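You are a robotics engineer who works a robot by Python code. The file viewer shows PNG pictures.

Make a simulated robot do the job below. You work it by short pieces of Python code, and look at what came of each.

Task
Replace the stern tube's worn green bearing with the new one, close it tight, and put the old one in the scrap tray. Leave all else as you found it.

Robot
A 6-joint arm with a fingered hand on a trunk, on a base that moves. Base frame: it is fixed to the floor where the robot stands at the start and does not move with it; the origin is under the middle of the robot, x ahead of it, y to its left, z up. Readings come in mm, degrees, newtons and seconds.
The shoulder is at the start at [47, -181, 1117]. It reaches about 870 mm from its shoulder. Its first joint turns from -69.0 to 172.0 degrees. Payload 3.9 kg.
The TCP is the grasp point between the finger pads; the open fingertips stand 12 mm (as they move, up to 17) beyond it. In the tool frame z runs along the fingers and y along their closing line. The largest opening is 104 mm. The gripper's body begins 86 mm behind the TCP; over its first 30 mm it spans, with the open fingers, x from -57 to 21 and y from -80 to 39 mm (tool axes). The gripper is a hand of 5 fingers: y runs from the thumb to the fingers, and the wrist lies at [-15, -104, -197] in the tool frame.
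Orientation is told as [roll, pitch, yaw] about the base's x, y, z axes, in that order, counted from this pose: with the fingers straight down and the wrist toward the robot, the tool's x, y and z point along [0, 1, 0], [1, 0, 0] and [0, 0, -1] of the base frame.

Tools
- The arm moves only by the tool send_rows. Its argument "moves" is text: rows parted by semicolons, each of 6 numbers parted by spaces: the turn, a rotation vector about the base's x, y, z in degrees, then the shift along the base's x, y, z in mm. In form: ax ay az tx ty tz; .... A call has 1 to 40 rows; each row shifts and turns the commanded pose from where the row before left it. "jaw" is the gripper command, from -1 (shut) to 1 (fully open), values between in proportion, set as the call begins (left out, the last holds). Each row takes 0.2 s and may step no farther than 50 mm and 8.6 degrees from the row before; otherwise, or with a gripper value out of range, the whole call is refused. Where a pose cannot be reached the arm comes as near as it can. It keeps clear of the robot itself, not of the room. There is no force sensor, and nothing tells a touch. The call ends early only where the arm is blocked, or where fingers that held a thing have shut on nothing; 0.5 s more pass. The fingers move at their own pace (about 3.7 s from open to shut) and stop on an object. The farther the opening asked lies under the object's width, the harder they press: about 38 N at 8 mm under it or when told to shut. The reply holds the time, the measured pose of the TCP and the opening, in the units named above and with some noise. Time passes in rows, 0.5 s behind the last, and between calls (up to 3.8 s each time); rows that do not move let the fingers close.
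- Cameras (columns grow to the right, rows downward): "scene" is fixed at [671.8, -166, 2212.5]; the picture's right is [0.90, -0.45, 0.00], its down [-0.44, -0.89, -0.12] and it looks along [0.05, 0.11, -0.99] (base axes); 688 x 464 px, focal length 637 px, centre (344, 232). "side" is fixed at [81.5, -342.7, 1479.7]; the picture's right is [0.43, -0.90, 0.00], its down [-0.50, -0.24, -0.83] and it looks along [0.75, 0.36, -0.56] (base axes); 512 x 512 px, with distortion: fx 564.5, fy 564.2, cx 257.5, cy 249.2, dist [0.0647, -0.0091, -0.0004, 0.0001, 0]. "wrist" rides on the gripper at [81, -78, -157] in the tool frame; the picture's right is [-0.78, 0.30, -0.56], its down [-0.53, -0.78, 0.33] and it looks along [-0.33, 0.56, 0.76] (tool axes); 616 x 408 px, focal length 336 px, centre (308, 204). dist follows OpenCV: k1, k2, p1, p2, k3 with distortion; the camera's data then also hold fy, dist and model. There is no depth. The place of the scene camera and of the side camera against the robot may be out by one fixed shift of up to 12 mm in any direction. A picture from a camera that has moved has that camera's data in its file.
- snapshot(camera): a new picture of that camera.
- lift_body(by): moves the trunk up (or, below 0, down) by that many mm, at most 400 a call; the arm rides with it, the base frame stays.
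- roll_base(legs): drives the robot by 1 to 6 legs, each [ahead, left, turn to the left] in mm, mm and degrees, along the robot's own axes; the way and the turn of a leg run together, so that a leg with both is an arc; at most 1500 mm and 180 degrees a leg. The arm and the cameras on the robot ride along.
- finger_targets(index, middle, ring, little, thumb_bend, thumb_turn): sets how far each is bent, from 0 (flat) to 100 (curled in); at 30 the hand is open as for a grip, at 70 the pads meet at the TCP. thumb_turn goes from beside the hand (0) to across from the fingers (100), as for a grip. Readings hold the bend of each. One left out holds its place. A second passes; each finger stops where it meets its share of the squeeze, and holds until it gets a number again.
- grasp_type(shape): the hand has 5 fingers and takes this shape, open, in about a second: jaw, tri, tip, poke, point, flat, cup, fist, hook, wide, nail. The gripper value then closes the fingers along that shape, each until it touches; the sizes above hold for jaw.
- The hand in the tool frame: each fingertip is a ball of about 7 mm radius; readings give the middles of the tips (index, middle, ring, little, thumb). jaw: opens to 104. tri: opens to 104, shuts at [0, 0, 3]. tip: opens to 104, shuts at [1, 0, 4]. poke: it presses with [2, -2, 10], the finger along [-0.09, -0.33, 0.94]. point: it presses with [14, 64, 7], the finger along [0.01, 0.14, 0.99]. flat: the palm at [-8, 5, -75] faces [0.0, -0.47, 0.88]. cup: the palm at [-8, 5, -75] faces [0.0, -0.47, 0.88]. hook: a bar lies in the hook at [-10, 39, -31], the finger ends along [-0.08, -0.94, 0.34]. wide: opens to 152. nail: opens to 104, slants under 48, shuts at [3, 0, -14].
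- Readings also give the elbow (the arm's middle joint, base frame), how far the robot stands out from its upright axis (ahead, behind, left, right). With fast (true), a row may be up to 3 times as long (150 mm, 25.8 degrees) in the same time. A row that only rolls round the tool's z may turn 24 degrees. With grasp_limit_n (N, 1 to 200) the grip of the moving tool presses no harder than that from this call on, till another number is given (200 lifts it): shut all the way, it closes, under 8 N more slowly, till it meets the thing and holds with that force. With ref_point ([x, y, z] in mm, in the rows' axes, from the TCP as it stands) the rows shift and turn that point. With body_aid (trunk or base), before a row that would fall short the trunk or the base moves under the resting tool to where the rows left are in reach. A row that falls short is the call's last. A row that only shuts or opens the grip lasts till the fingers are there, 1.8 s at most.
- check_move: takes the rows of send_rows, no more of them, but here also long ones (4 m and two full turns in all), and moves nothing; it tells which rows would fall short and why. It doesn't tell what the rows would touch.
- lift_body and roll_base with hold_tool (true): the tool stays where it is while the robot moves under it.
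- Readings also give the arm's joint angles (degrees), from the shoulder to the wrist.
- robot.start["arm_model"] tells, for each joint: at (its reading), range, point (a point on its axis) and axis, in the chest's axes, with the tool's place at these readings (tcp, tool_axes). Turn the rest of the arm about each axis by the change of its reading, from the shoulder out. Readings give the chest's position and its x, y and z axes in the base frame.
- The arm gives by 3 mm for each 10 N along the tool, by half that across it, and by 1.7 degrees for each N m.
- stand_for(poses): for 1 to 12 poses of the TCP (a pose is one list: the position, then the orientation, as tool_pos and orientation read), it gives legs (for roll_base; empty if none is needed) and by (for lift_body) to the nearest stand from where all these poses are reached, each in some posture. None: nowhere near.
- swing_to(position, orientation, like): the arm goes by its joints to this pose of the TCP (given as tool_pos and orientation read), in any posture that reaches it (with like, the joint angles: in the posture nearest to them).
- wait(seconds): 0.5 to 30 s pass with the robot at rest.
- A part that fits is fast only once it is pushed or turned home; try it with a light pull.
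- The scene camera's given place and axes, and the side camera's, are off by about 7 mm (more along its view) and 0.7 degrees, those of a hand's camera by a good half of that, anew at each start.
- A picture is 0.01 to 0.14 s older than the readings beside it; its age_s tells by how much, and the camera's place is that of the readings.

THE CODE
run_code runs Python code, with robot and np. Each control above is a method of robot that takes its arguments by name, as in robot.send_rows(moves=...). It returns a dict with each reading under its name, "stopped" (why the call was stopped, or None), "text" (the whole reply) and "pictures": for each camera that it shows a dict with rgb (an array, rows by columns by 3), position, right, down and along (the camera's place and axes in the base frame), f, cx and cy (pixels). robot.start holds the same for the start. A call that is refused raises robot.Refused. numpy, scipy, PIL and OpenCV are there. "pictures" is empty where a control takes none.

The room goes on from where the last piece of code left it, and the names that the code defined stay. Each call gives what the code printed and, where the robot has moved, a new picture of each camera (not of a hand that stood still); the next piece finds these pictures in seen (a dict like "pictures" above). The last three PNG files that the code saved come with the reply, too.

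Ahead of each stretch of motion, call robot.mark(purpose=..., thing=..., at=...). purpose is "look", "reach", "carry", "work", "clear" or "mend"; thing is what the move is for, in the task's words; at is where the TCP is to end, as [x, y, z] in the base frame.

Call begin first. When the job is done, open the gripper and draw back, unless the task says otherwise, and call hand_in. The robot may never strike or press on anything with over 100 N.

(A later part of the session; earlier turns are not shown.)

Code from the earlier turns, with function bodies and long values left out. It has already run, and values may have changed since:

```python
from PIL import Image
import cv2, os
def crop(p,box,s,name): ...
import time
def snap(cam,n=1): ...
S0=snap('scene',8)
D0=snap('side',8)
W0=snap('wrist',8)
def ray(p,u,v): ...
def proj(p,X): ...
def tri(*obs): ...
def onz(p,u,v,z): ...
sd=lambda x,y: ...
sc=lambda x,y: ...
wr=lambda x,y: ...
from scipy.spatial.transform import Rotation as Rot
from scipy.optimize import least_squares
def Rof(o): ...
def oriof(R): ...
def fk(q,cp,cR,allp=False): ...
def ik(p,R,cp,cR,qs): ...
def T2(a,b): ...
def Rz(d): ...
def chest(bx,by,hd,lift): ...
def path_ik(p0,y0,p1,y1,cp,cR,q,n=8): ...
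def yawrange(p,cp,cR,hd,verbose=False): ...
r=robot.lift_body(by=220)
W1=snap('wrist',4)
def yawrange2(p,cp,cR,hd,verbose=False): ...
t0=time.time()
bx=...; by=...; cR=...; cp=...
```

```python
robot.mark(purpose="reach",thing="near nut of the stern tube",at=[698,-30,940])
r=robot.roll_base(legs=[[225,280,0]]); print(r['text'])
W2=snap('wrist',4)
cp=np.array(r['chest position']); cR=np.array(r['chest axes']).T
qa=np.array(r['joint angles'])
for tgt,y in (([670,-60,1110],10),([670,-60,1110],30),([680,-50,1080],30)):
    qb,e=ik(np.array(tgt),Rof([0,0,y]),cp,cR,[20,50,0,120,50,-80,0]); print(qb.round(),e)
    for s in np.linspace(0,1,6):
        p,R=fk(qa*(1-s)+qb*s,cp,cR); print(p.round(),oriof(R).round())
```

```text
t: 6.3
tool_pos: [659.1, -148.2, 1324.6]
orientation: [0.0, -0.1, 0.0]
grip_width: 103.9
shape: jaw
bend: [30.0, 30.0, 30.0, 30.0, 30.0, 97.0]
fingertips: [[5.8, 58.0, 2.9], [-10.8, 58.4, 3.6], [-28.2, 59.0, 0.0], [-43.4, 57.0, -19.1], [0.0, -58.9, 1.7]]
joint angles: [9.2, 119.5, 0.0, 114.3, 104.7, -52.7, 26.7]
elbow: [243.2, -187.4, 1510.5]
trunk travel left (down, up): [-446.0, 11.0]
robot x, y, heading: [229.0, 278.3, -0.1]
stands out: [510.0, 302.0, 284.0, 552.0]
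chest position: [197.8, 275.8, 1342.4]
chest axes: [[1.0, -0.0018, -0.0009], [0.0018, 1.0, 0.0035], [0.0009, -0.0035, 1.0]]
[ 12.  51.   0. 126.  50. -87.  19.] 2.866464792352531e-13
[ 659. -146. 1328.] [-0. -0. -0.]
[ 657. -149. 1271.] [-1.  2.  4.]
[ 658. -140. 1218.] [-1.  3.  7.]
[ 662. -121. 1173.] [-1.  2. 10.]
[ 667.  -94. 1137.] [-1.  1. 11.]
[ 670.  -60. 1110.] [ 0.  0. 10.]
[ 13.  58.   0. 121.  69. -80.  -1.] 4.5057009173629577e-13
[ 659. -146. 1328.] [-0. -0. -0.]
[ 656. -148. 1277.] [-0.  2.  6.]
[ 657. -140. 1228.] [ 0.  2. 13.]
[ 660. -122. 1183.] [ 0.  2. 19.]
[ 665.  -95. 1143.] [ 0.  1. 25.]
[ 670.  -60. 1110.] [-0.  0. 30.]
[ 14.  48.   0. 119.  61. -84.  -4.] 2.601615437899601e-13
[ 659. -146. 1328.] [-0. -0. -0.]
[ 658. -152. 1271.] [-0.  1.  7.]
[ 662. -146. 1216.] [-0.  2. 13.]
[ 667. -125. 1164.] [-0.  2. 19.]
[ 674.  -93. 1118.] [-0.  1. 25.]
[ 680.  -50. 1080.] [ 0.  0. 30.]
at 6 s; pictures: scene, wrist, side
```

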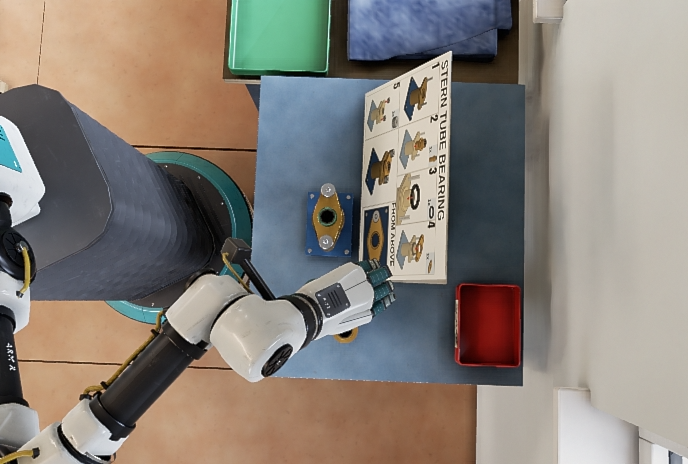

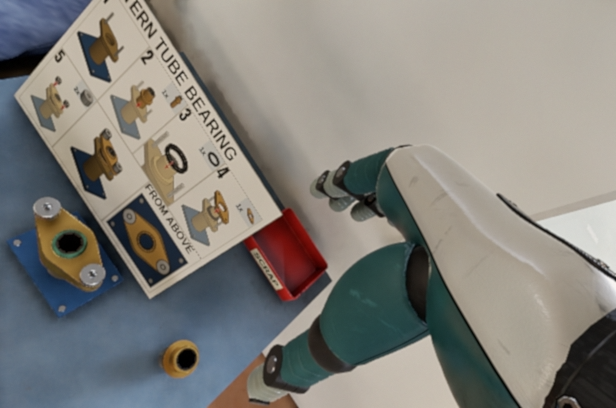

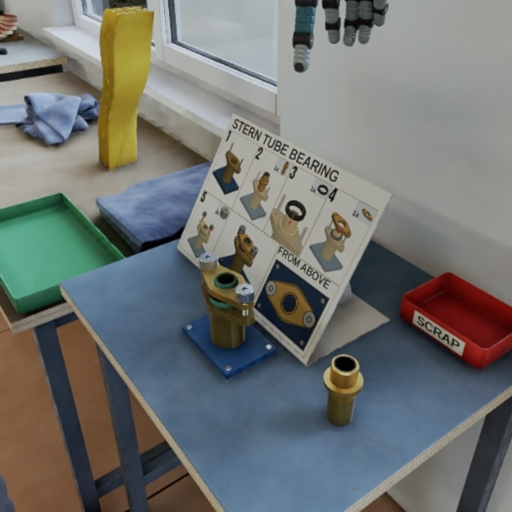

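```python
tgt=[685,-55,1075]
qb,e=ik(np.array(tgt),Rof([0,0,-15]),cp,cR,[20,50,0,120,50,-80,0]); print(qb.round(),e)
robot.mark(purpose="reach",thing="near nut of the stern tube",at=[698,-30,940])
r=robot.swing_to(position=tgt,orientation=[0,0,-15],like=[float(x) for x in qb]); print(r['text'])
r=robot.grasp_type(shape='tri'); print(r['text'])
W3=snap('wrist',6); D3=snap('side',4); S3=snap('scene',4)
print(W3['r'])
crop(W3,(0,0,616,408),2,'a.png')
```

```text
[  16.   24.    0.  122.   14. -102.   23.] 9.428178067969287e-12
t: 11.0
tool_pos: [684.7, -55.9, 1074.7]
orientation: [-0.1, -0.2, -14.9]
grip_width: 103.9
shape: jaw
bend: [30.0, 30.0, 30.0, 30.0, 30.0, 97.0]
fingertips: [[5.8, 58.0, 2.9], [-10.8, 58.4, 3.6], [-28.2, 59.0, 0.0], [-43.4, 57.0, -19.1], [0.0, -58.9, 1.7]]
joint angles: [16.5, 23.7, 0.0, 122.5, 13.5, -102.1, 22.6]
elbow: [351.0, -34.0, 1062.8]
trunk travel left (down, up): [-446.0, 11.0]
robot x, y, heading: [228.9, 278.2, -0.1]
stands out: [532.0, 302.0, 284.0, 401.0]
chest position: [197.8, 276.5, 1343.1]
chest axes: [[1.0, -0.0018, -0.0012], [0.0018, 1.0, 0.0028], [0.0012, -0.0028, 1.0]]
t: 11.9
tool_pos: [684.6, -55.9, 1074.6]
orientation: [-0.1, -0.1, -14.9]
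grip_width: 102.2
shape: tri
bend: [31.0, 30.0, 94.0, 93.0, 30.0, 97.0]
fingertips: [[8.4, 57.5, 2.4], [-9.2, 59.4, 4.1], [-24.6, -6.7, -53.0], [-37.1, -9.5, -56.9], [0.2, -59.7, 1.8]]
joint angles: [16.5, 23.7, 0.0, 122.5, 13.5, -102.1, 22.6]
elbow: [351.0, -34.0, 1062.8]
trunk travel left (down, up): [-446.0, 11.0]
robot x, y, heading: [228.9, 278.2, -0.1]
stands out: [532.0, 302.0, 284.0, 402.0]
chest position: [197.7, 276.6, 1343.1]
chest axes: [[1.0, -0.0018, -0.0012], [0.0018, 1.0, 0.0028], [0.0012, -0.0028, 1.0]]
{'stopped': None, 'text': 'taken', 'taken': ''}
at 12 s; pictures: scene, wrist, side, a.png
```

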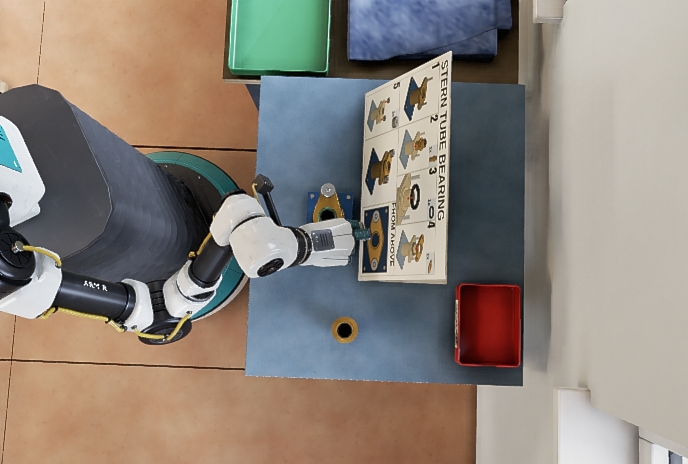

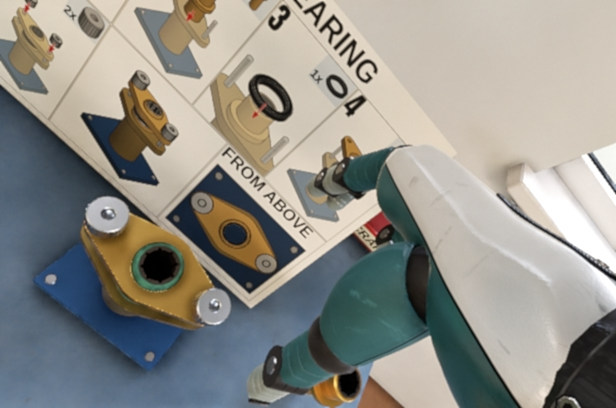

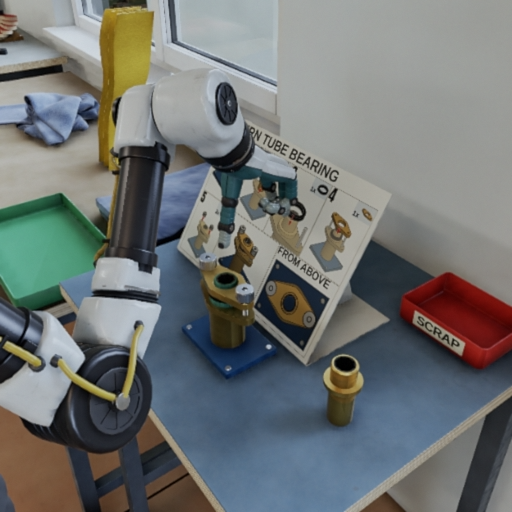

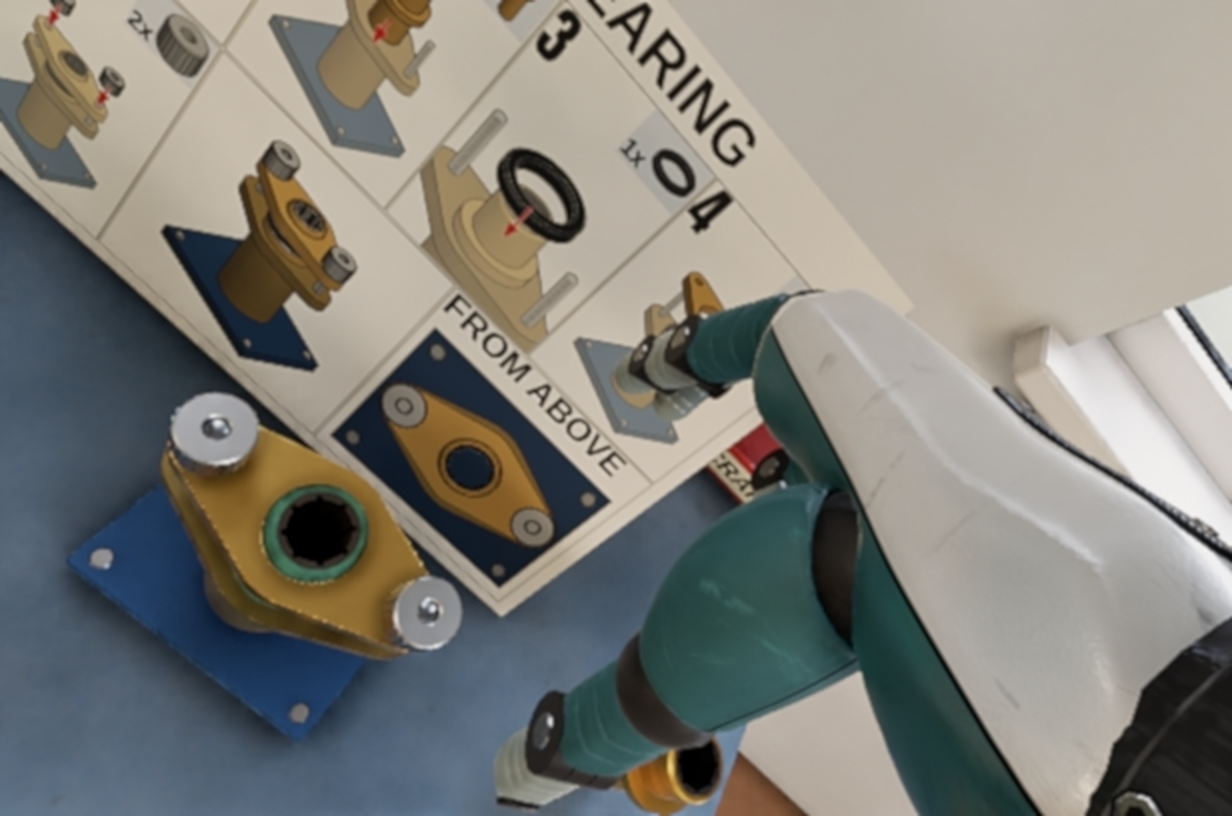

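```python
CP=np.array(tgt,float); CRm=Rof([0,0,-15]); LAST=r
def J(w): return float(np.clip(w/52-1,-1,1))
def rows_to(p0,Ra,p1,Rb,step=30,astep=8.3,n=None):
    d=np.array(p1,float)-p0; rv=Rot.from_matrix(Rb@Ra.T).as_rotvec(degrees=True)
    if n is None: n=int(max(1,np.ceil(np.linalg.norm(d)/step),np.ceil(np.linalg.norm(rv)/astep)))
    return [np.r_[rv/n,d/n]]*n
def fmt(rows): return '; '.join(' '.join('%.3f'%x for x in r) for r in rows)
def brief(r):
    print('t',r['t'],'pos',r['tool_pos'],'ori',r['orientation'],'w',r['grip_width'],'stop',r['stopped'],'| cmd',CP.round(1),oriof(CRm).round(1))
def send(rows,quiet=False,**kw):
    global CP,CRm,LAST
    r=robot.send_rows(moves=fmt(rows),**kw)
    for x in rows:
        CRm=Rot.from_rotvec(x[:3],degrees=True).as_matrix()@CRm; CP=CP+x[3:]
    LAST=r
    if not quiet: brief(r)
    if r['stopped']: print(r['text'])
    return r
def plan(*wps):
    rows=[];p=CP.copy();R=CRm.copy()
    for w in wps:
        p1=np.array(w[0],float); o=w[1]
        R1=R if o is None else (Rof([0,0,o]) if np.isscalar(o) else (Rof(o) if np.ndim(o)==1 else o))
        rows+=rows_to(p,R,p1,R1,step=(w[2] if len(w)>2 else 30)); p,R=p1,R1
    return rows
def go(*wps,**kw): return send(plan(*wps),**kw)
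Z=np.zeros(6)
def wsnap(n=4):
    p=snap('wrist',n); p['st']={k:v for k,v in LAST.items() if k!='pictures'}; p['cmd']=(CP.copy(),CRm.copy()); return p
W3['st']={k:v for k,v in r.items() if k!='pictures'}
print(robot.check_move(moves=fmt(plan(([692,-40,1020],-50),([698,-30,975],-88),([698,-30,940],-88),([698,-30,940],0),([698,-30,950],92))))['text'])
r=go(([692,-40,1020],-50),jaw=J(50)); print(r['fingertips']); W4=wsnap(6)
crop(W4,(0,0,616,408),2,'a.png')
```

```text
every row is in reach
fingertips at the last pose, as now bent (base frame): [[688.0, 28.0, 947.0], [705.0, 29.0, 946.0], [723.0, -36.0, 1003.0], [735.0, -38.0, 1007.0], [700.0, -90.0, 948.0]]
t 13.6 pos [692.9, -39.9, 1020.3] ori [0.0, 0.2, -50.1] w 49.6 stop None | cmd [ 692.  -40. 1020.] [  0.   0. -50.]
[[9.4, 32.2, 4.5], [-8.7, 31.9, 4.4], [-25.9, -7.4, -55.0], [-35.7, -9.1, -62.1], [0.1, -33.1, 2.7]]
at 14 s; pictures: scene, wrist, side, a.png
```

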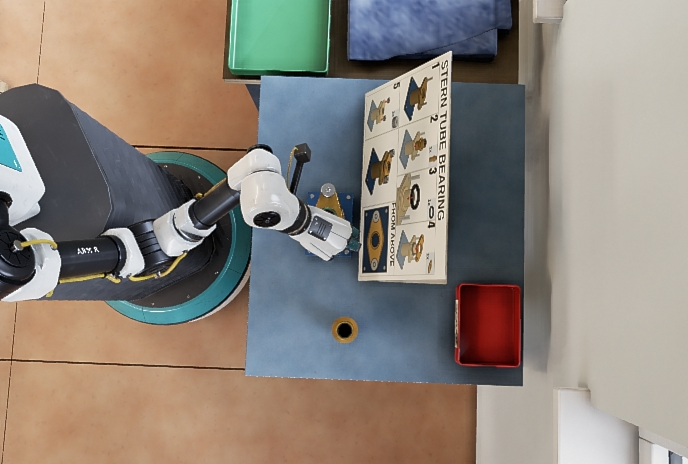

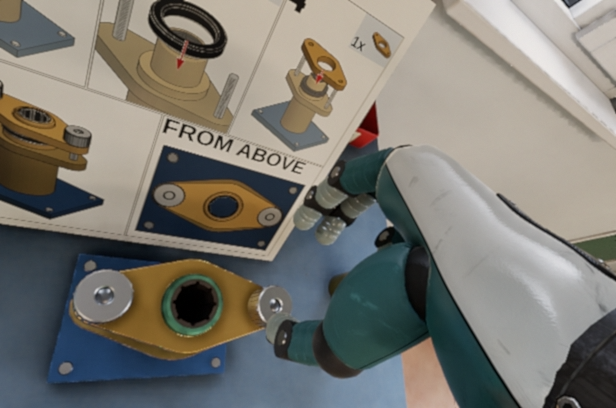

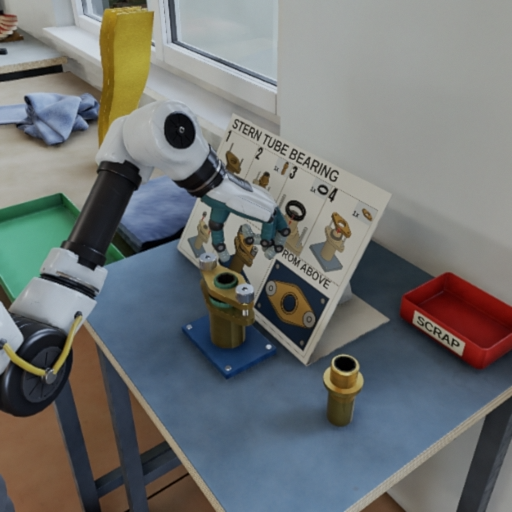

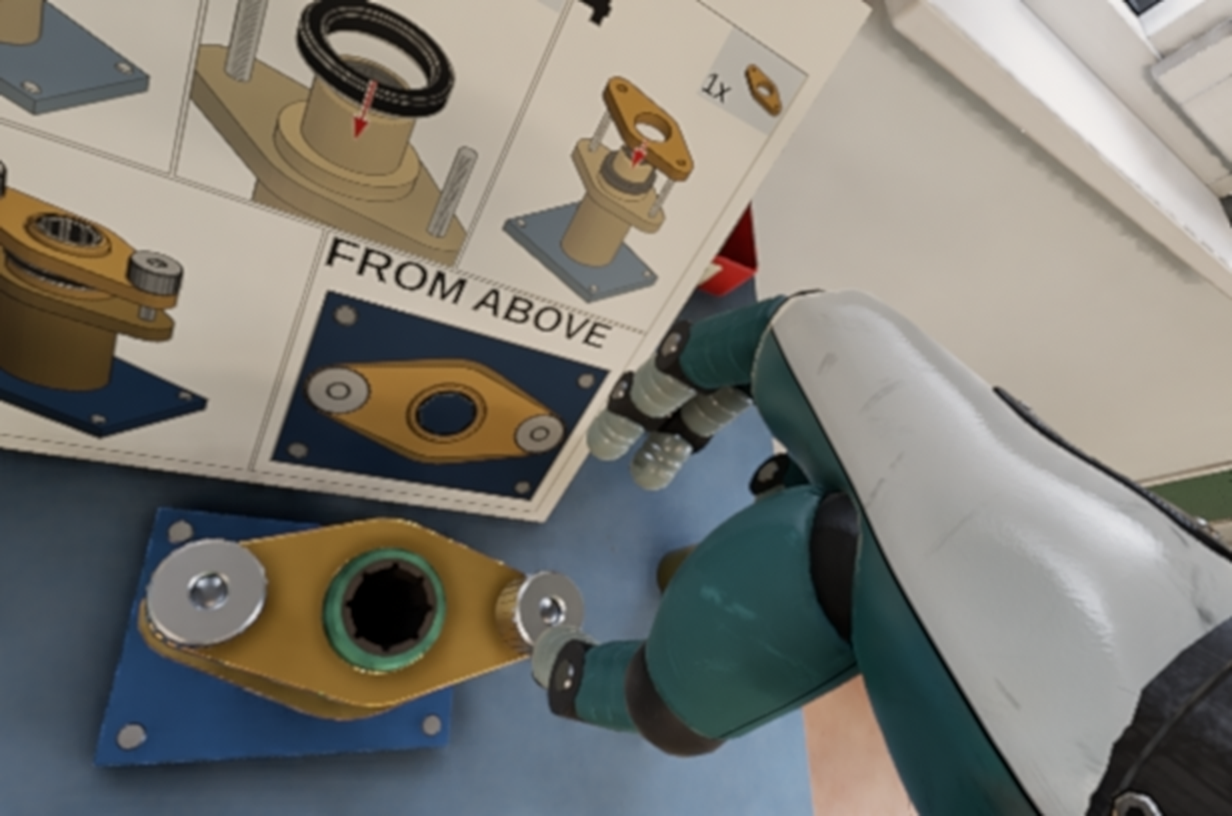

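```python
print(tri((W3,215/2,427/2),(W4,207/2,592/2)),tri((W3,430/2,610/2),(W4,551/2,611/2)))
r=go(([697,-30,972],-88)); print(r['joint angles'],r['elbow']); W5=wsnap(6); D5=snap('side',4)
crop(W5,(0,0,616,408),2,'a.png')
```

```text
(array([721.6,  47.3, 966.5]), array([0.5, 0.5])) (array([673.2, -44.1, 965.8]), array([0.8, 0.8]))
t 15.1 pos [696.7, -31.3, 972.1] ori [0.1, 0.0, -88.2] w 49.7 stop None | cmd [697. -30. 972.] [  0.   0. -88.]
[24.0, -3.8, 0.0, 87.1, -42.5, -105.6, 75.7] [398.7, 122.8, 1052.9]
at 15 s; pictures: scene, wrist, side, a.png
```

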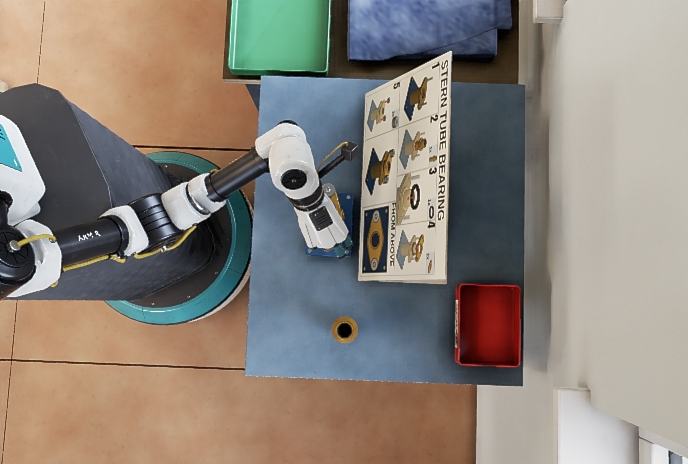

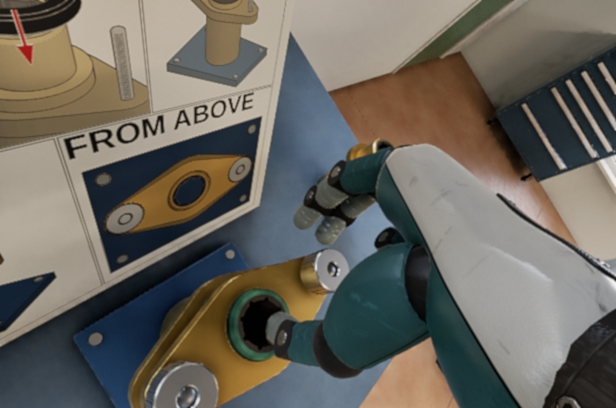

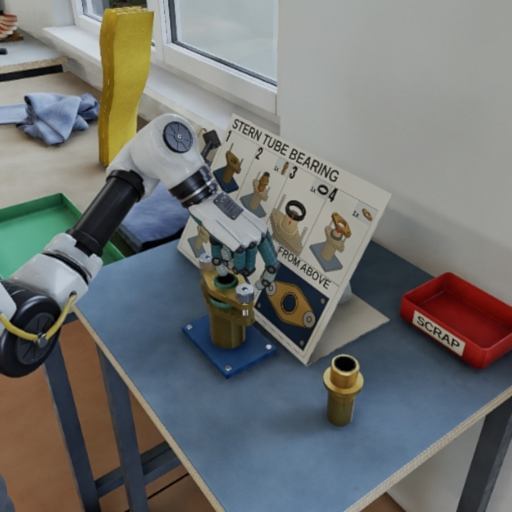

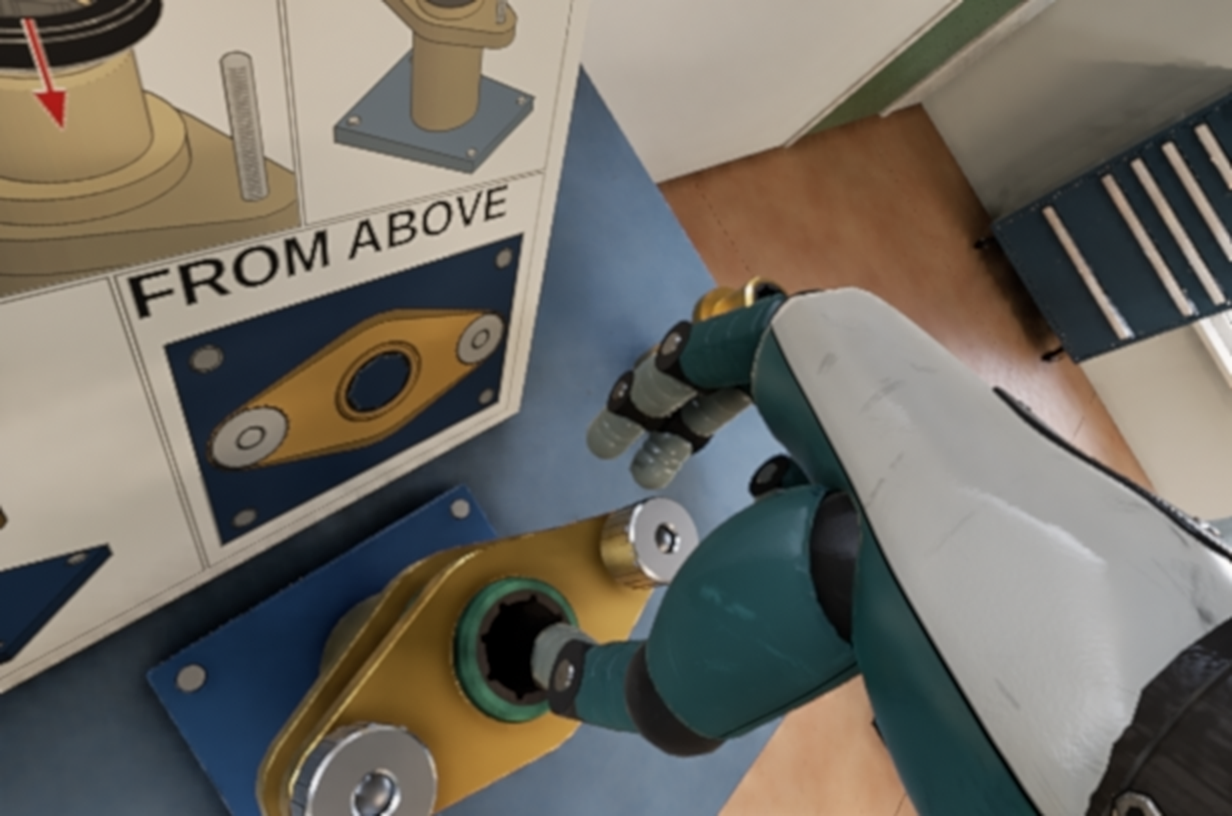

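```python
def blob(p,u,v,rad,bright=True,frac=0.5):
    s=6; x0=int(u-rad);y0=int(v-rad);n=int(2*rad+2)
    g=p['rgb'][max(y0,0):y0+n,max(x0,0):x0+n,0].astype(np.float32); x0=max(x0,0);y0=max(y0,0)
    g=cv2.resize(g,None,fx=s,fy=s,interpolation=cv2.INTER_CUBIC)
    if not bright: g=-g
    ci,cj=int((v-y0)*s),int((u-x0)*s)
    hi=np.median(g[ci-5:ci+6,cj-5:cj+6]); lo=np.percentile(g,25)
    m=(g>lo+frac*(hi-lo)).astype(np.uint8)
    k,lab=cv2.connectedComponents(m); l=lab[ci,cj]
    ys,xs=np.nonzero(lab==l)
    return x0+(xs.mean()+.5)/s,y0+(ys.mean()+.5)/s
OBS={}
def add(name,p,feat,u,v,rad=None):
    if rad:
        uu,vv=blob(p,u,v,rad)
        if np.hypot(uu-u,vv-v)>1.5: print('moved',name,feat,u,v,uu,vv)
        else: u,v=uu,vv
    OBS[(name,feat)]=(u,v)
PIC=dict(W0=W0,W1=W1,W2=W2,W3=W3,W4=W4,W5=W5,S=S0,D=D0)
for n,d in dict(
 W3=dict(s1=(102,558,9),s2=(299,713,8),c1=(438,353,6),c2=(588,499,6),c3=(499,571,5),c4=(352,438,6),cbr=(502,617,0),nf=(215,427,0),nn=(430,610,0)),
 W4=dict(s1=(132,736,11),s2=(431,725,8),s4=(179,532,8),c1=(345,315,8),c2=(586,381,6),c3=(522,488,5),c4=(298,451,7),cbr=(545,523,0),nf=(207,592,0),nn=(551,611,0)),
 W5=dict(s4=(191,678,11),s3=(460,509,8),c1=(206,358,12),c2=(504,258,6),c3=(486,397,5),c4=(244,517,8),cbr=(519,414,0),nf=(373,793,0),nn=(667,538,0))).items():
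    for f,(u,v,rad) in d.items(): add(n,PIC[n],f,u/2,v/2,rad)
crop(W2,(0,170,220,390),5,'a.png'); crop(W1,(0,0,220,200),5,'b.png'); crop(D5,(170,220,330,380),7,'c.png')
for f in ('nn','nf','s1','s2','s4','c1','c2','c3','c4','cbr'):
    print(f,tri(*[(PIC[n],*uv) for (n,ff),uv in OBS.items() if ff==f]))
```

```text
nn (array([673.4, -46. , 960.8]), array([1. , 1.4, 0.7]))
nf (array([723.6,  47. , 958.1]), array([1. , 1.6, 0.8]))
s1 (array([690.3,  72.5, 833.9]), array([0.4, 0.4]))
s2 (array([633.8, -32.5, 834.1]), array([0.3, 0.3]))
s4 (array([763.3,  34.4, 816.1]), array([0.8, 0.8]))
c1 (array([816.9, -39.2, 906. ]), array([0.7, 1.1, 0.7]))
c2 (array([ 759. , -144.4,  907.2]), array([0.7, 1.3, 0.6]))
c3 (array([ 723.8, -124.9,  838.2]), array([0.7, 1.3, 0.7]))
c4 (array([781.2, -19.7, 837.6]), array([0.9, 1.4, 0.9]))
cbr (array([ 699.8, -140.6,  818.3]), array([1.2, 1.6, 1.5]))
at 15 s; pictures: a.png, b.png, c.png
```

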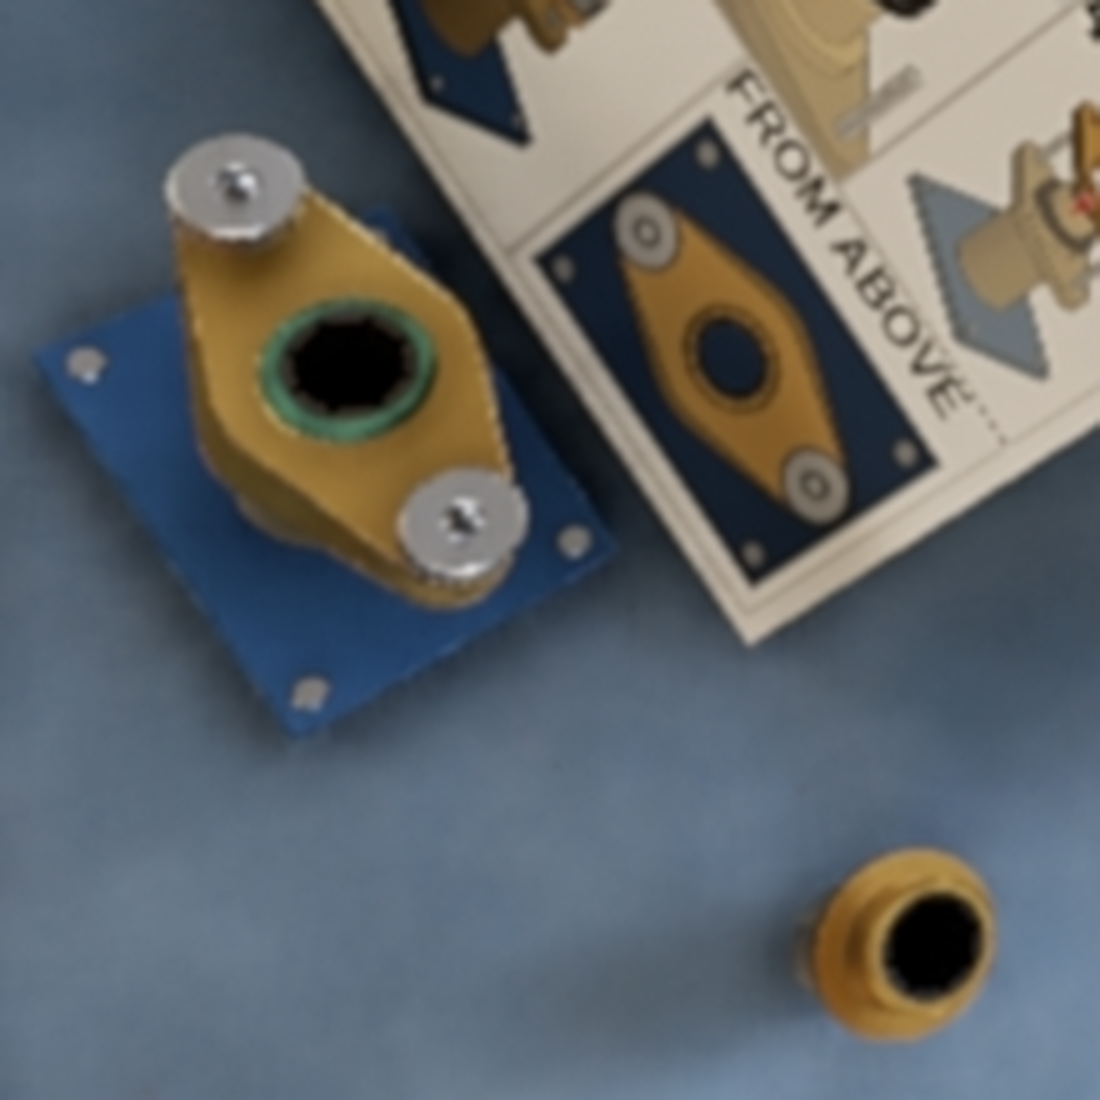

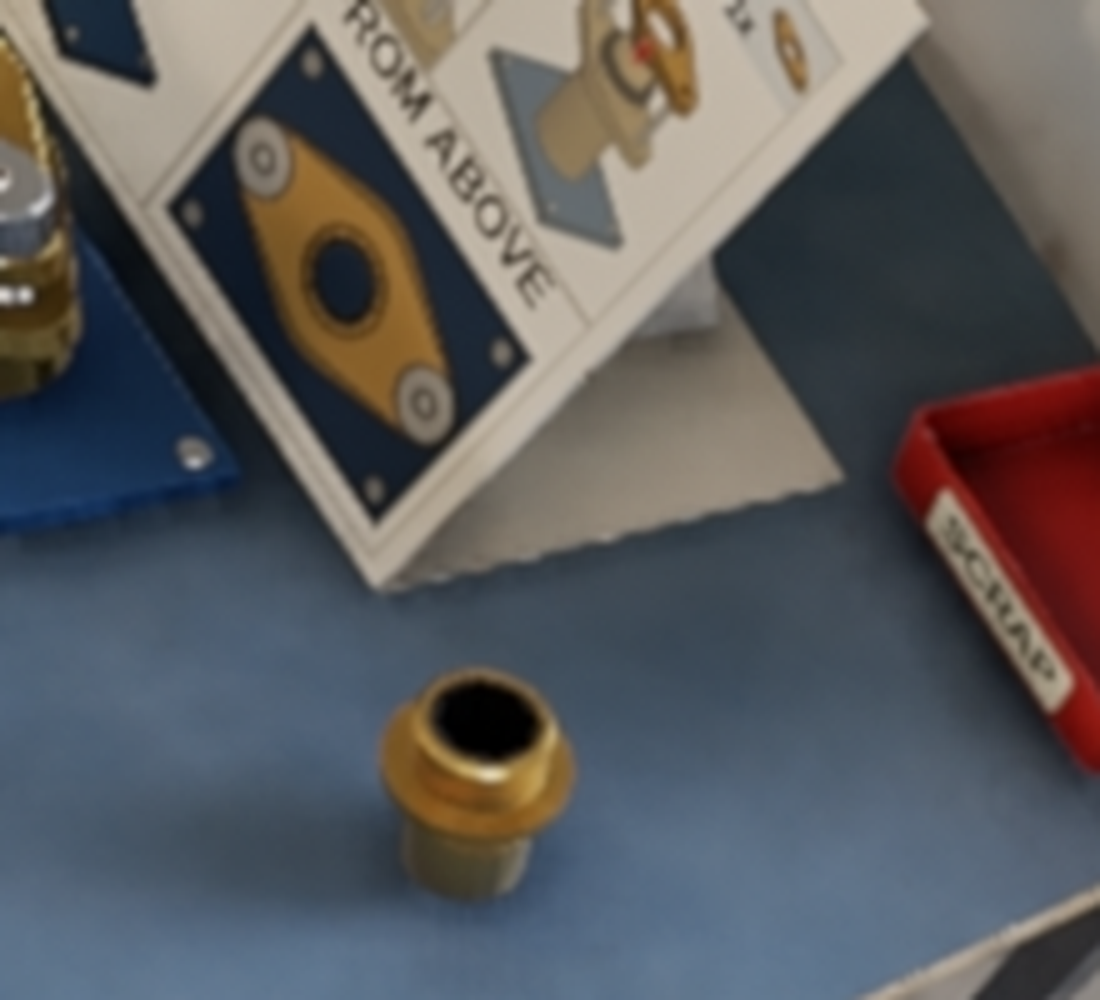

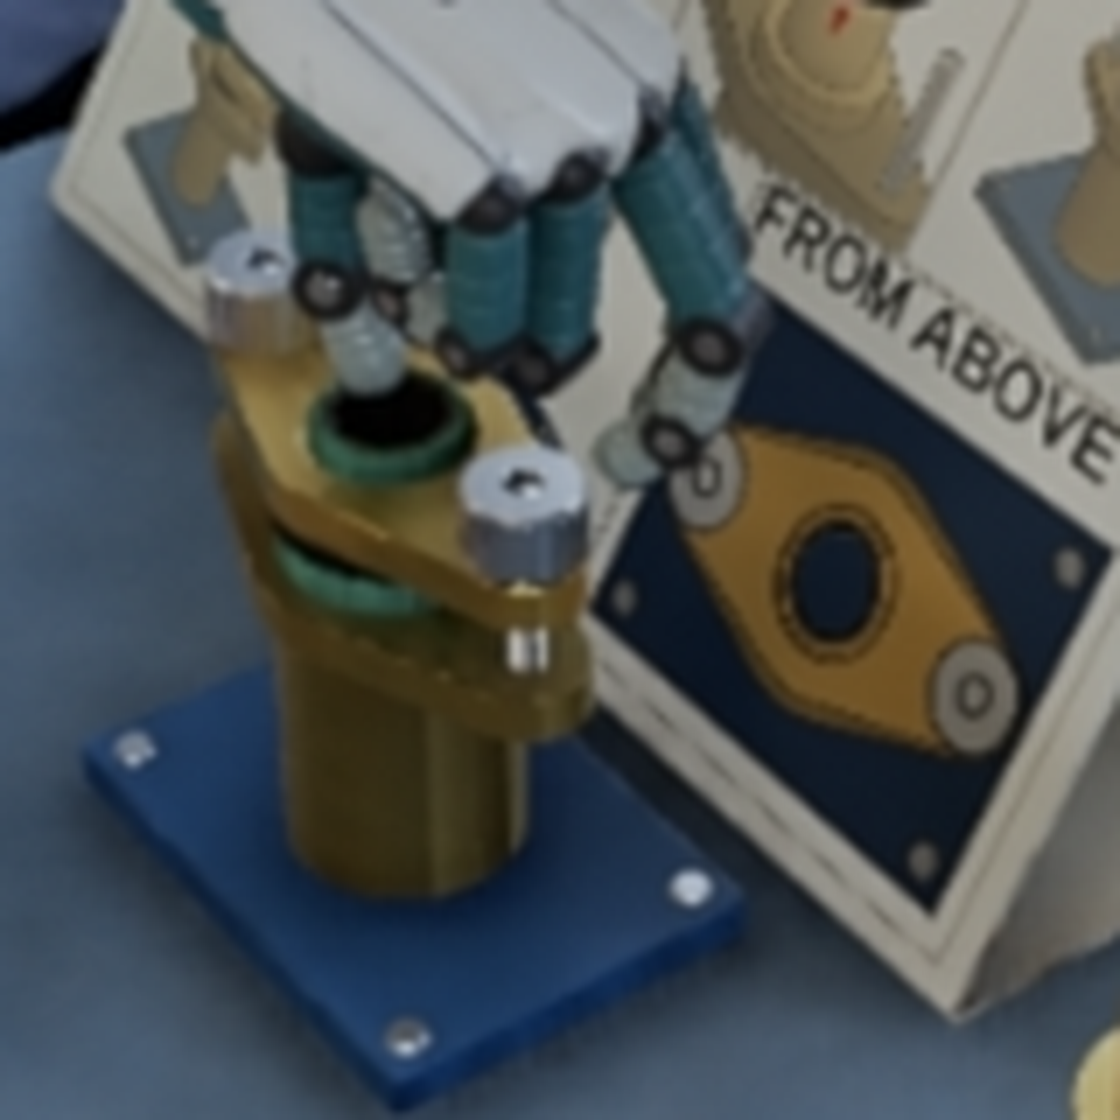

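```python
for f,(u,v,rad) in dict(s1=(86,363,6),s2=(310,693,6),s3=(575,541,5),c1=(708,152,4),c2=(905,454,4),c3=(752,554,4),c4=(563,268,4),cbr=(751,647,0),nf=(235,182,0),nn=(463,518,0),new=(933,945,0),old=(350,364,0)).items(): add('W2',W2,f,u/5,170+v/5,rad)
for f,(u,v,rad) in dict(s3=(193,454,5),c1=(312,63,4),c2=(502,353,4),c3=(374,490,4),c4=(192,213,4),cbr=(377,594,0),new=(486,719,0)).items(): add('W1',W1,f,u/5,v/5,rad)
add('W0',W0,'new',50+442/7,337/7); add('W0',W0,'cbr',50+222/7,234/7)
for f,(u,v,rad) in dict(s1=(133,748,0),s2=(408,1036,0),s3=(691,887,0),c2=(1069,567,4),c3=(923,859,4),c4=(624,597,4),cbr=(957,1025,0),nf=(266,262,0),nn=(524,485,0),old=(391,414,0)).items(): add('D',D5,f,170+u/7,220+v/7,rad)
add('D',D0,'new',310+35.1,340+23.8); add('D',D0,'c1',170+752/7,240+185/7,4)
for f,(u,v) in dict(nf=(364,163),nn=(342,735),old=(355,455),s1=(187,230),s2=(161,830),s3=(568,845),s4=(587,244)).items(): add('S',S0,f,295+u/11,175+v/11)
add('S',S0,'new',320+392/16,305+408/16); add('S',S0,'cbr',290+273/4,40+962/4)
def corr(p,d,df=0):
    Rc=np.array([p['right'],p['down'],p['along']]).T
    U,_,Vt=np.linalg.svd(Rc); Rc=U@Vt
    R=Rc@Rot.from_rotvec(d[3:6],degrees=True).as_matrix()
    q=dict(p); q['position']=np.array(p['position'])+Rc@d[:3]; q['right'],q['down'],q['along']=R.T
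    q['f']=p['f']*(1+df)
    if 'fy' in p: q['fy']=p['fy']*(1+df)
    return q
def bundle(sf=0.003,extra=None,show=True):
    feats=sorted({f for _,f in OBS}); wn=[n for n in PIC if n[0]=='W' and any(k[0]==n for k in OBS)]
    X0=np.array([tri(*[(PIC[n],*uv) for (n,ff),uv in OBS.items() if ff==f])[0] for f in feats])
    def unpack(x):
        cams={'S':corr(S0,x[6:12],x[19]),'D':corr(D0,x[12:18],x[20])}
        for i,n in enumerate(wn): cams[n]=corr(PIC[n],x[:6]+x[21+6*i:27+6*i],x[18])
        return cams,dict(zip(feats,x[21+6*len(wn):].reshape(-1,3)))
    def f(x):
        cams,X=unpack(x); res=[]
        for n in cams:
            ks=[ff for (nn,ff) in OBS if nn==n]
            res+=list(((proj(cams[n],[X[k] for k in ks])-np.array([OBS[(n,k)] for k in ks]))/0.35).ravel())
        res+=list(x[:6]/[3,3,4,.4,.4,.4])+list(x[6:18]/([10,10,14,.7,.7,.7]*2))+list(x[18:21]/sf)
        res+=list(x[21:21+6*len(wn)]/([.3,.3,.3,.06,.06,.06]*len(wn)))
        res+=[(X['nn'][2]-X['nf'][2])/.3]+[(X['s1'][2]-X[k][2])/.3 for k in ('s2','s3','s4')]
        c=(X['nn']+X['nf'])/2; res+=list((c-X['old'])[:2]/.5)+list((c-(X['s1']+X['s2']+X['s3']+X['s4'])/4)[:2]/.4)
        if extra: res+=list(extra(x,cams,X))
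        return np.array(res)
    s=least_squares(f,np.r_[np.zeros(21+6*len(wn)),X0.ravel()],loss='soft_l1',x_scale='jac')
    cams,X=unpack(s.x); C=np.sqrt(np.diag(np.linalg.inv(s.jac.T@s.jac)))
    if show:
        print('rms',np.sqrt(np.mean(s.fun**2)),'HE',s.x[:6].round(2),C[:6].round(2),'\nS',s.x[6:12].round(2),'D',s.x[12:18].round(2),'f',s.x[18:21].round(4))
        for i,k in enumerate(feats): print(k,X[k].round(1),C[21+6*len(wn)+3*i:][:3].round(1))
        print(s.x[21:21+6*len(wn)].reshape(-1,6).round(2))
    return s.x,cams,X
bx_,CAMS,X=bundle()
st=W5['st']; tips=np.array(st['tool_pos'])+np.array(st['fingertips'])@Rof(st['orientation']).T
print(proj(W5,tips)*2,proj(CAMS['W5'],tips)*2,(proj(CAMS['D'],tips)-[170,220])*7)
```

```text
rms 0.7020111347694578 HE [ 0.94 -1.29  1.92 -0.26 -0.03  0.35] [2.1  1.42 2.91 0.12 0.14 0.11] 
S [-3.74  3.47 -3.19 -0.79 -0.53  0.21] D [ 0.36  2.43 -2.59  0.21  0.3   0.26] f [ 0.0026 -0.0003 -0.0001]
c1 [814.9 -39.2 911.4] [0.8 0.7 3.9]
c2 [ 757.9 -142.1  911.4] [0.7 0.7 3.9]
c3 [ 723.6 -122.9  843.2] [0.8 0.7 3.9]
c4 [780.5 -20.  843.3] [0.8 0.7 4. ]
cbr [ 700.2 -140.5  820. ] [0.8 0.7 3.9]
new [ 628.7 -218.4  923.5] [0.9 0.7 3.8]
nf [724.7  45.5 962.3] [0.8 0.7 3.8]
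nn [674.5 -45.9 962.6] [0.8 0.6 3.7]
old [699.6  -0.2 949.8] [0.8 0.7 3.8]
s1 [692.8  71.7 829.7] [0.9 0.8 3.9]
s2 [635.1 -33.8 829.7] [0.9 0.7 3.9]
s3 [705.6 -72.4 829.7] [0.8 0.7 3.9]
s4 [763.4  33.5 829.7] [0.9 0.7 3.9]
[[-0.02 -0.05 -0.06  0.03 -0.04 -0.  ]
 [ 0.05  0.07  0.07 -0.08  0.1   0.  ]
 [ 0.12  0.07  0.07 -0.    0.06 -0.02]
 [-0.17  0.16 -0.05 -0.03 -0.03  0.01]
 [-0.48 -1.14  0.02  0.02 -0.07  0.03]
 [ 0.64  0.06 -0.04  0.03  0.01 -0.01]]
[[617.6149165  431.74825457]
 [661.38391327 462.09783279]
 [831.94868718 571.50506347]
 [885.79204793 593.71566208]
 [574.80828194 648.84227316]] [[612.77555662 433.39402836]
 [657.35058063 463.69875998]
 [829.09765886 575.36706315]
 [883.72779229 597.70823579]
 [569.7274977  654.1618941 ]] [[662.81931079 402.45655741]
 [628.94729926 448.44943787]
 [419.80807274 218.95013198]
 [390.30340514 212.97137081]
 [372.73269434 349.66674219]]
at 15 s; pictures: none, as the robot has not moved
```

```python
from PIL import ImageDraw
HE=bx_[:6].copy(); FW=bx_[18]
def cal(p): return corr(p,HE,FW)
def circ(c,r,n=72,R=np.eye(3)):
    a=np.linspace(0,2*np.pi,n+1); return np.array(c)+np.c_[r*np.cos(a),r*np.sin(a),0*a]@R.T
def ball(p,c,r):
    d=np.array(c)-p['position']; d/=np.linalg.norm(d); a=np.cross(d,[0,0,1]); a/=np.linalg.norm(a); return circ(c,r,R=np.array([a,np.cross(d,a),d]).T)
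def over(p,box,s,name,curves,gain=1,gamma=1,rgb=None):
    a=p['rgb'] if rgb is None else rgb
    a=np.clip(255*(a/255*gain)**gamma,0,255)
    im=Image.fromarray(a.astype(np.uint8)).crop(box); im=im.resize((im.width*s,im.height*s),Image.BICUBIC); d=ImageDraw.Draw(im)
    cols=['red','cyan','magenta','lime','yellow','white']
    for i,c in enumerate(curves):
        uv=(proj(p,c)-box[:2])*s
        for u,v in uv: d.ellipse([u-1,v-1,u+1,v+1],fill=cols[i%6])
    im.save(name)
for i in range(3):
    p=robot.snapshot(camera='wrist')['pictures']['wrist']; print(p['position'],p['along'],p['age_s'])
print(W5['position'],W5['along'],LAST['pictures']['wrist']['position'] if 'wrist' in LAST['pictures'] else None)
c5=CAMS['W5']
over(c5,(255,190,365,360),7,'a.png',[ball(c5,tips[i],7) for i in (0,1,4)]+[circ(X['nn'],15),circ(X['nn']-[0,0,16],15),circ(X['nn'],5)])
over(CAMS['D'],(195,245,285,330),12,'b.png',[ball(CAMS['D'],tips[i],7) for i in (0,1,4)]+[circ(X['nn'],15),circ(X['nn']-[0,0,16],15),circ(X['nf'],15),circ(X['nf']-[0,0,16],15)],rgb=D5['rgb'])
c4=CAMS['W4']
over(c4,(60,250,310,370),5,'c.png',[circ(X['nn'],15),circ(X['nn']-[0,0,16],15),circ(X['nf'],15),circ(X['nf'],5),circ(X['old'],19)])
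```

```text
[ 777.4   49.5 1128.7] [-0.3153 -0.5662 -0.7616] 0.05
[ 777.4   49.5 1128.7] [-0.3153 -0.5662 -0.7616] 0.05
[ 777.4   49.5 1128.7] [-0.3153 -0.5662 -0.7616] 0.05
[ 777.4   49.5 1128.7] [-0.3153 -0.5662 -0.7616] None
at 15 s; pictures: a.png, b.png, c.png
```

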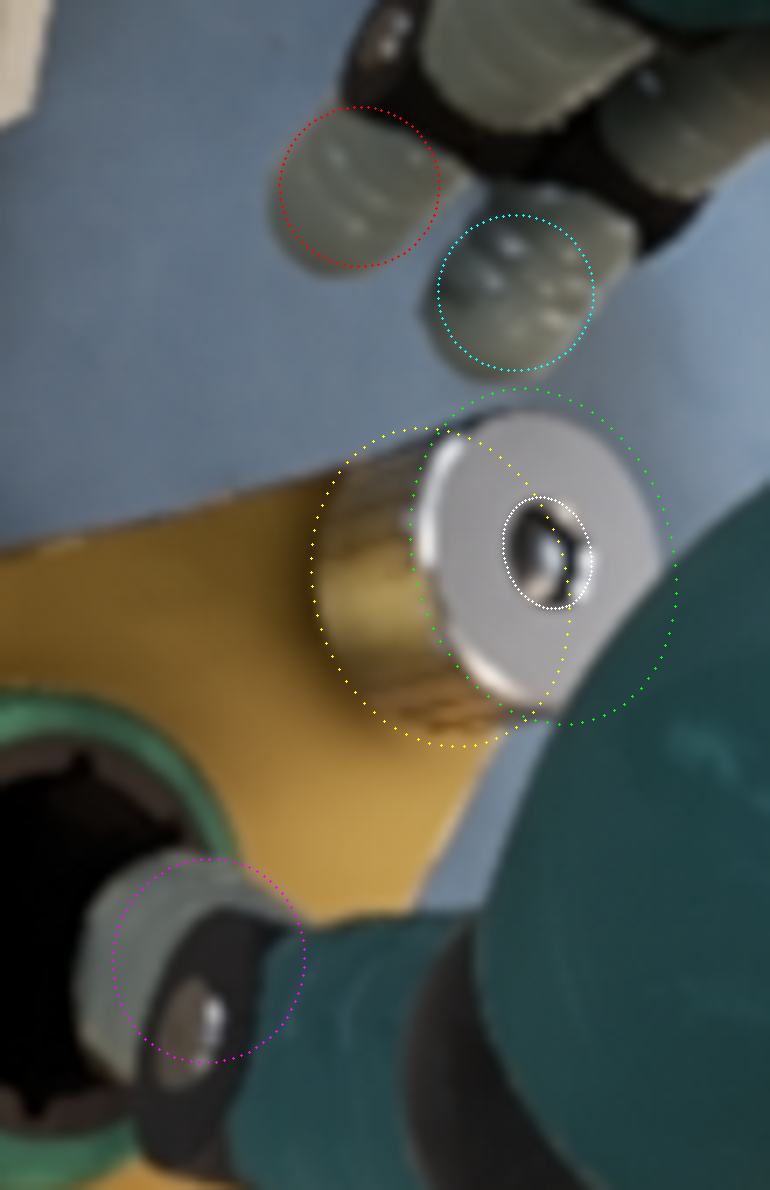

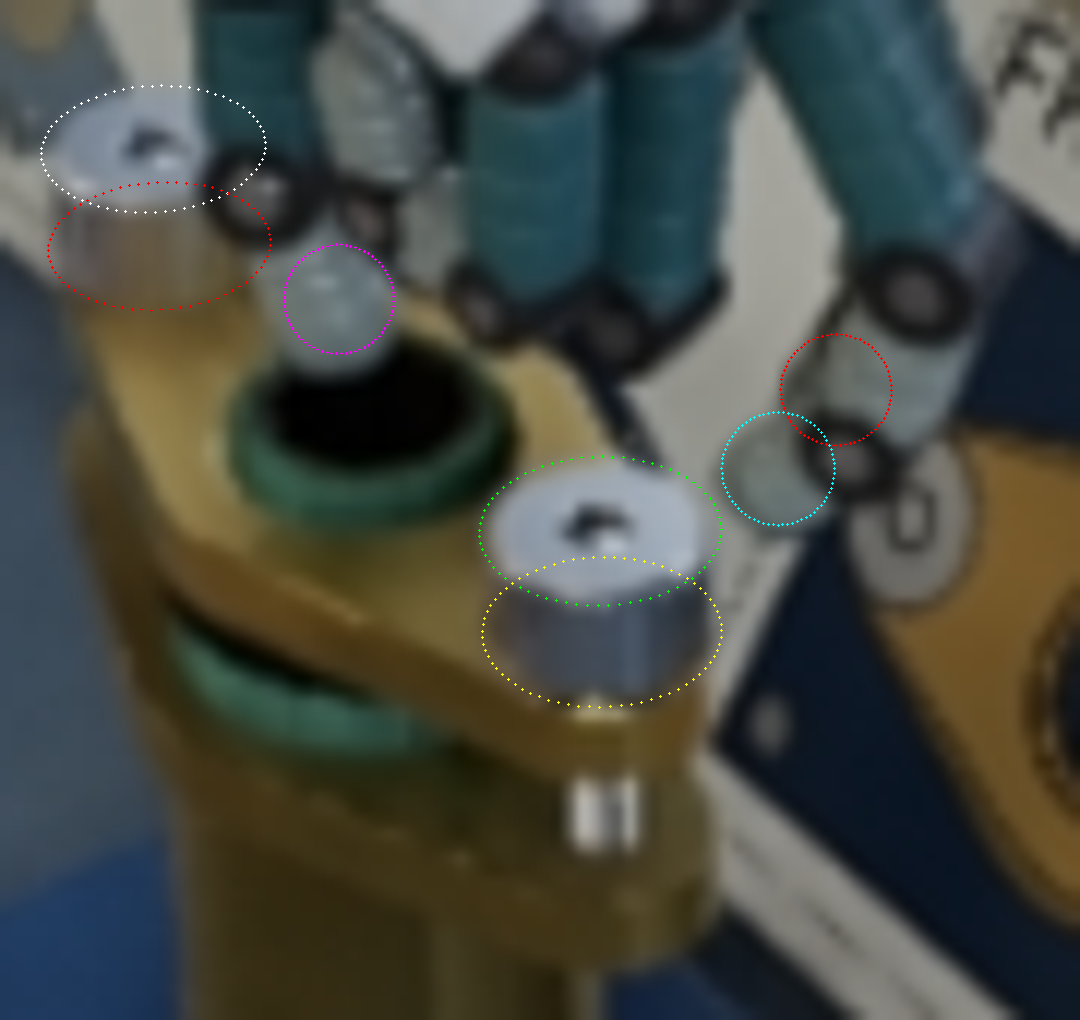

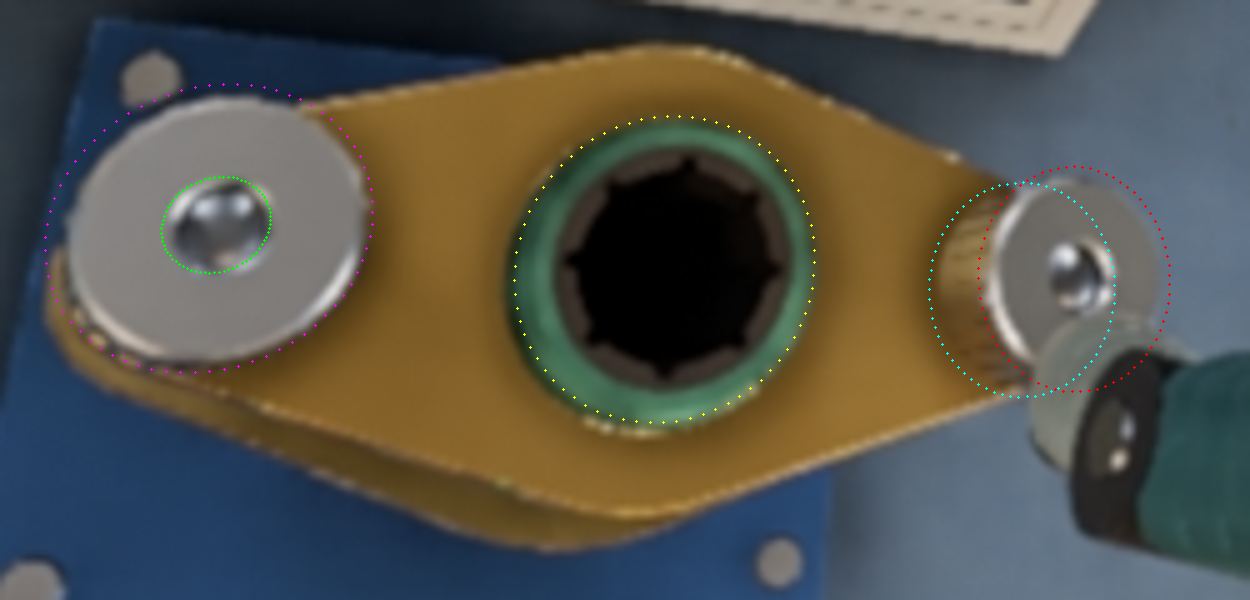

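```python
NN=np.array([674.5,-45.9]); NF=np.array([724.7,45.5]); HC=(NN+NF)/2
OFF=np.array([0.2,0.9])
robot.mark(purpose="reach",thing="near nut of the stern tube",at=[674.5,-45.9,961])
r=go(([*(NN+OFF),972],-88,14),([*(NN+OFF),961.3],-88,6),jaw=J(42)); print(r['fingertips'])
W6=wsnap()
r=send([Z]*2,jaw=J(15)); print(r['fingertips'],r['bend'])
W7=wsnap()
def tipsof(p):
    st=p['st']; return np.array(st['tool_pos'])+np.array(st['fingertips'])@Rof(st['orientation']).T
for p,n in ((W6,'a.png'),(W7,'b.png')):
    c=cal(p); t=tipsof(p)
    over(c,(230,190,370,350),6,n,[ball(c,t[i],7) for i in (0,1,4)]+[circ(X['nn'],14),circ(X['nn']-[0,0,16],14),circ(X['nn'],4.5)])
```

```text
t 16.3 pos [675.1, -44.6, 960.9] ori [0.0, 0.1, -88.0] w 39.8 stop None | cmd [674.7 -45.  961.3] [  0.   0. -88.]
[[7.8, 28.0, 3.8], [-9.4, 27.8, 4.0], [-25.9, -7.4, -55.0], [-35.7, -8.0, -61.2], [-0.4, -28.8, 3.5]]
t 17.7 pos [674.8, -44.2, 961.3] ori [-0.1, 0.1, -88.0] w 18.1 stop None | cmd [674.7 -45.  961.3] [  0.   0. -88.]
[[7.7, 17.1, 3.8], [-8.7, 17.5, 2.7], [-24.7, -6.5, -61.3], [-35.8, -6.9, -67.7], [0.6, -16.1, 2.9]] [63.0, 63.0, 100.0, 100.0, 62.0, 100.0]
at 18 s; pictures: scene, wrist, side, a.png, b.png
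```

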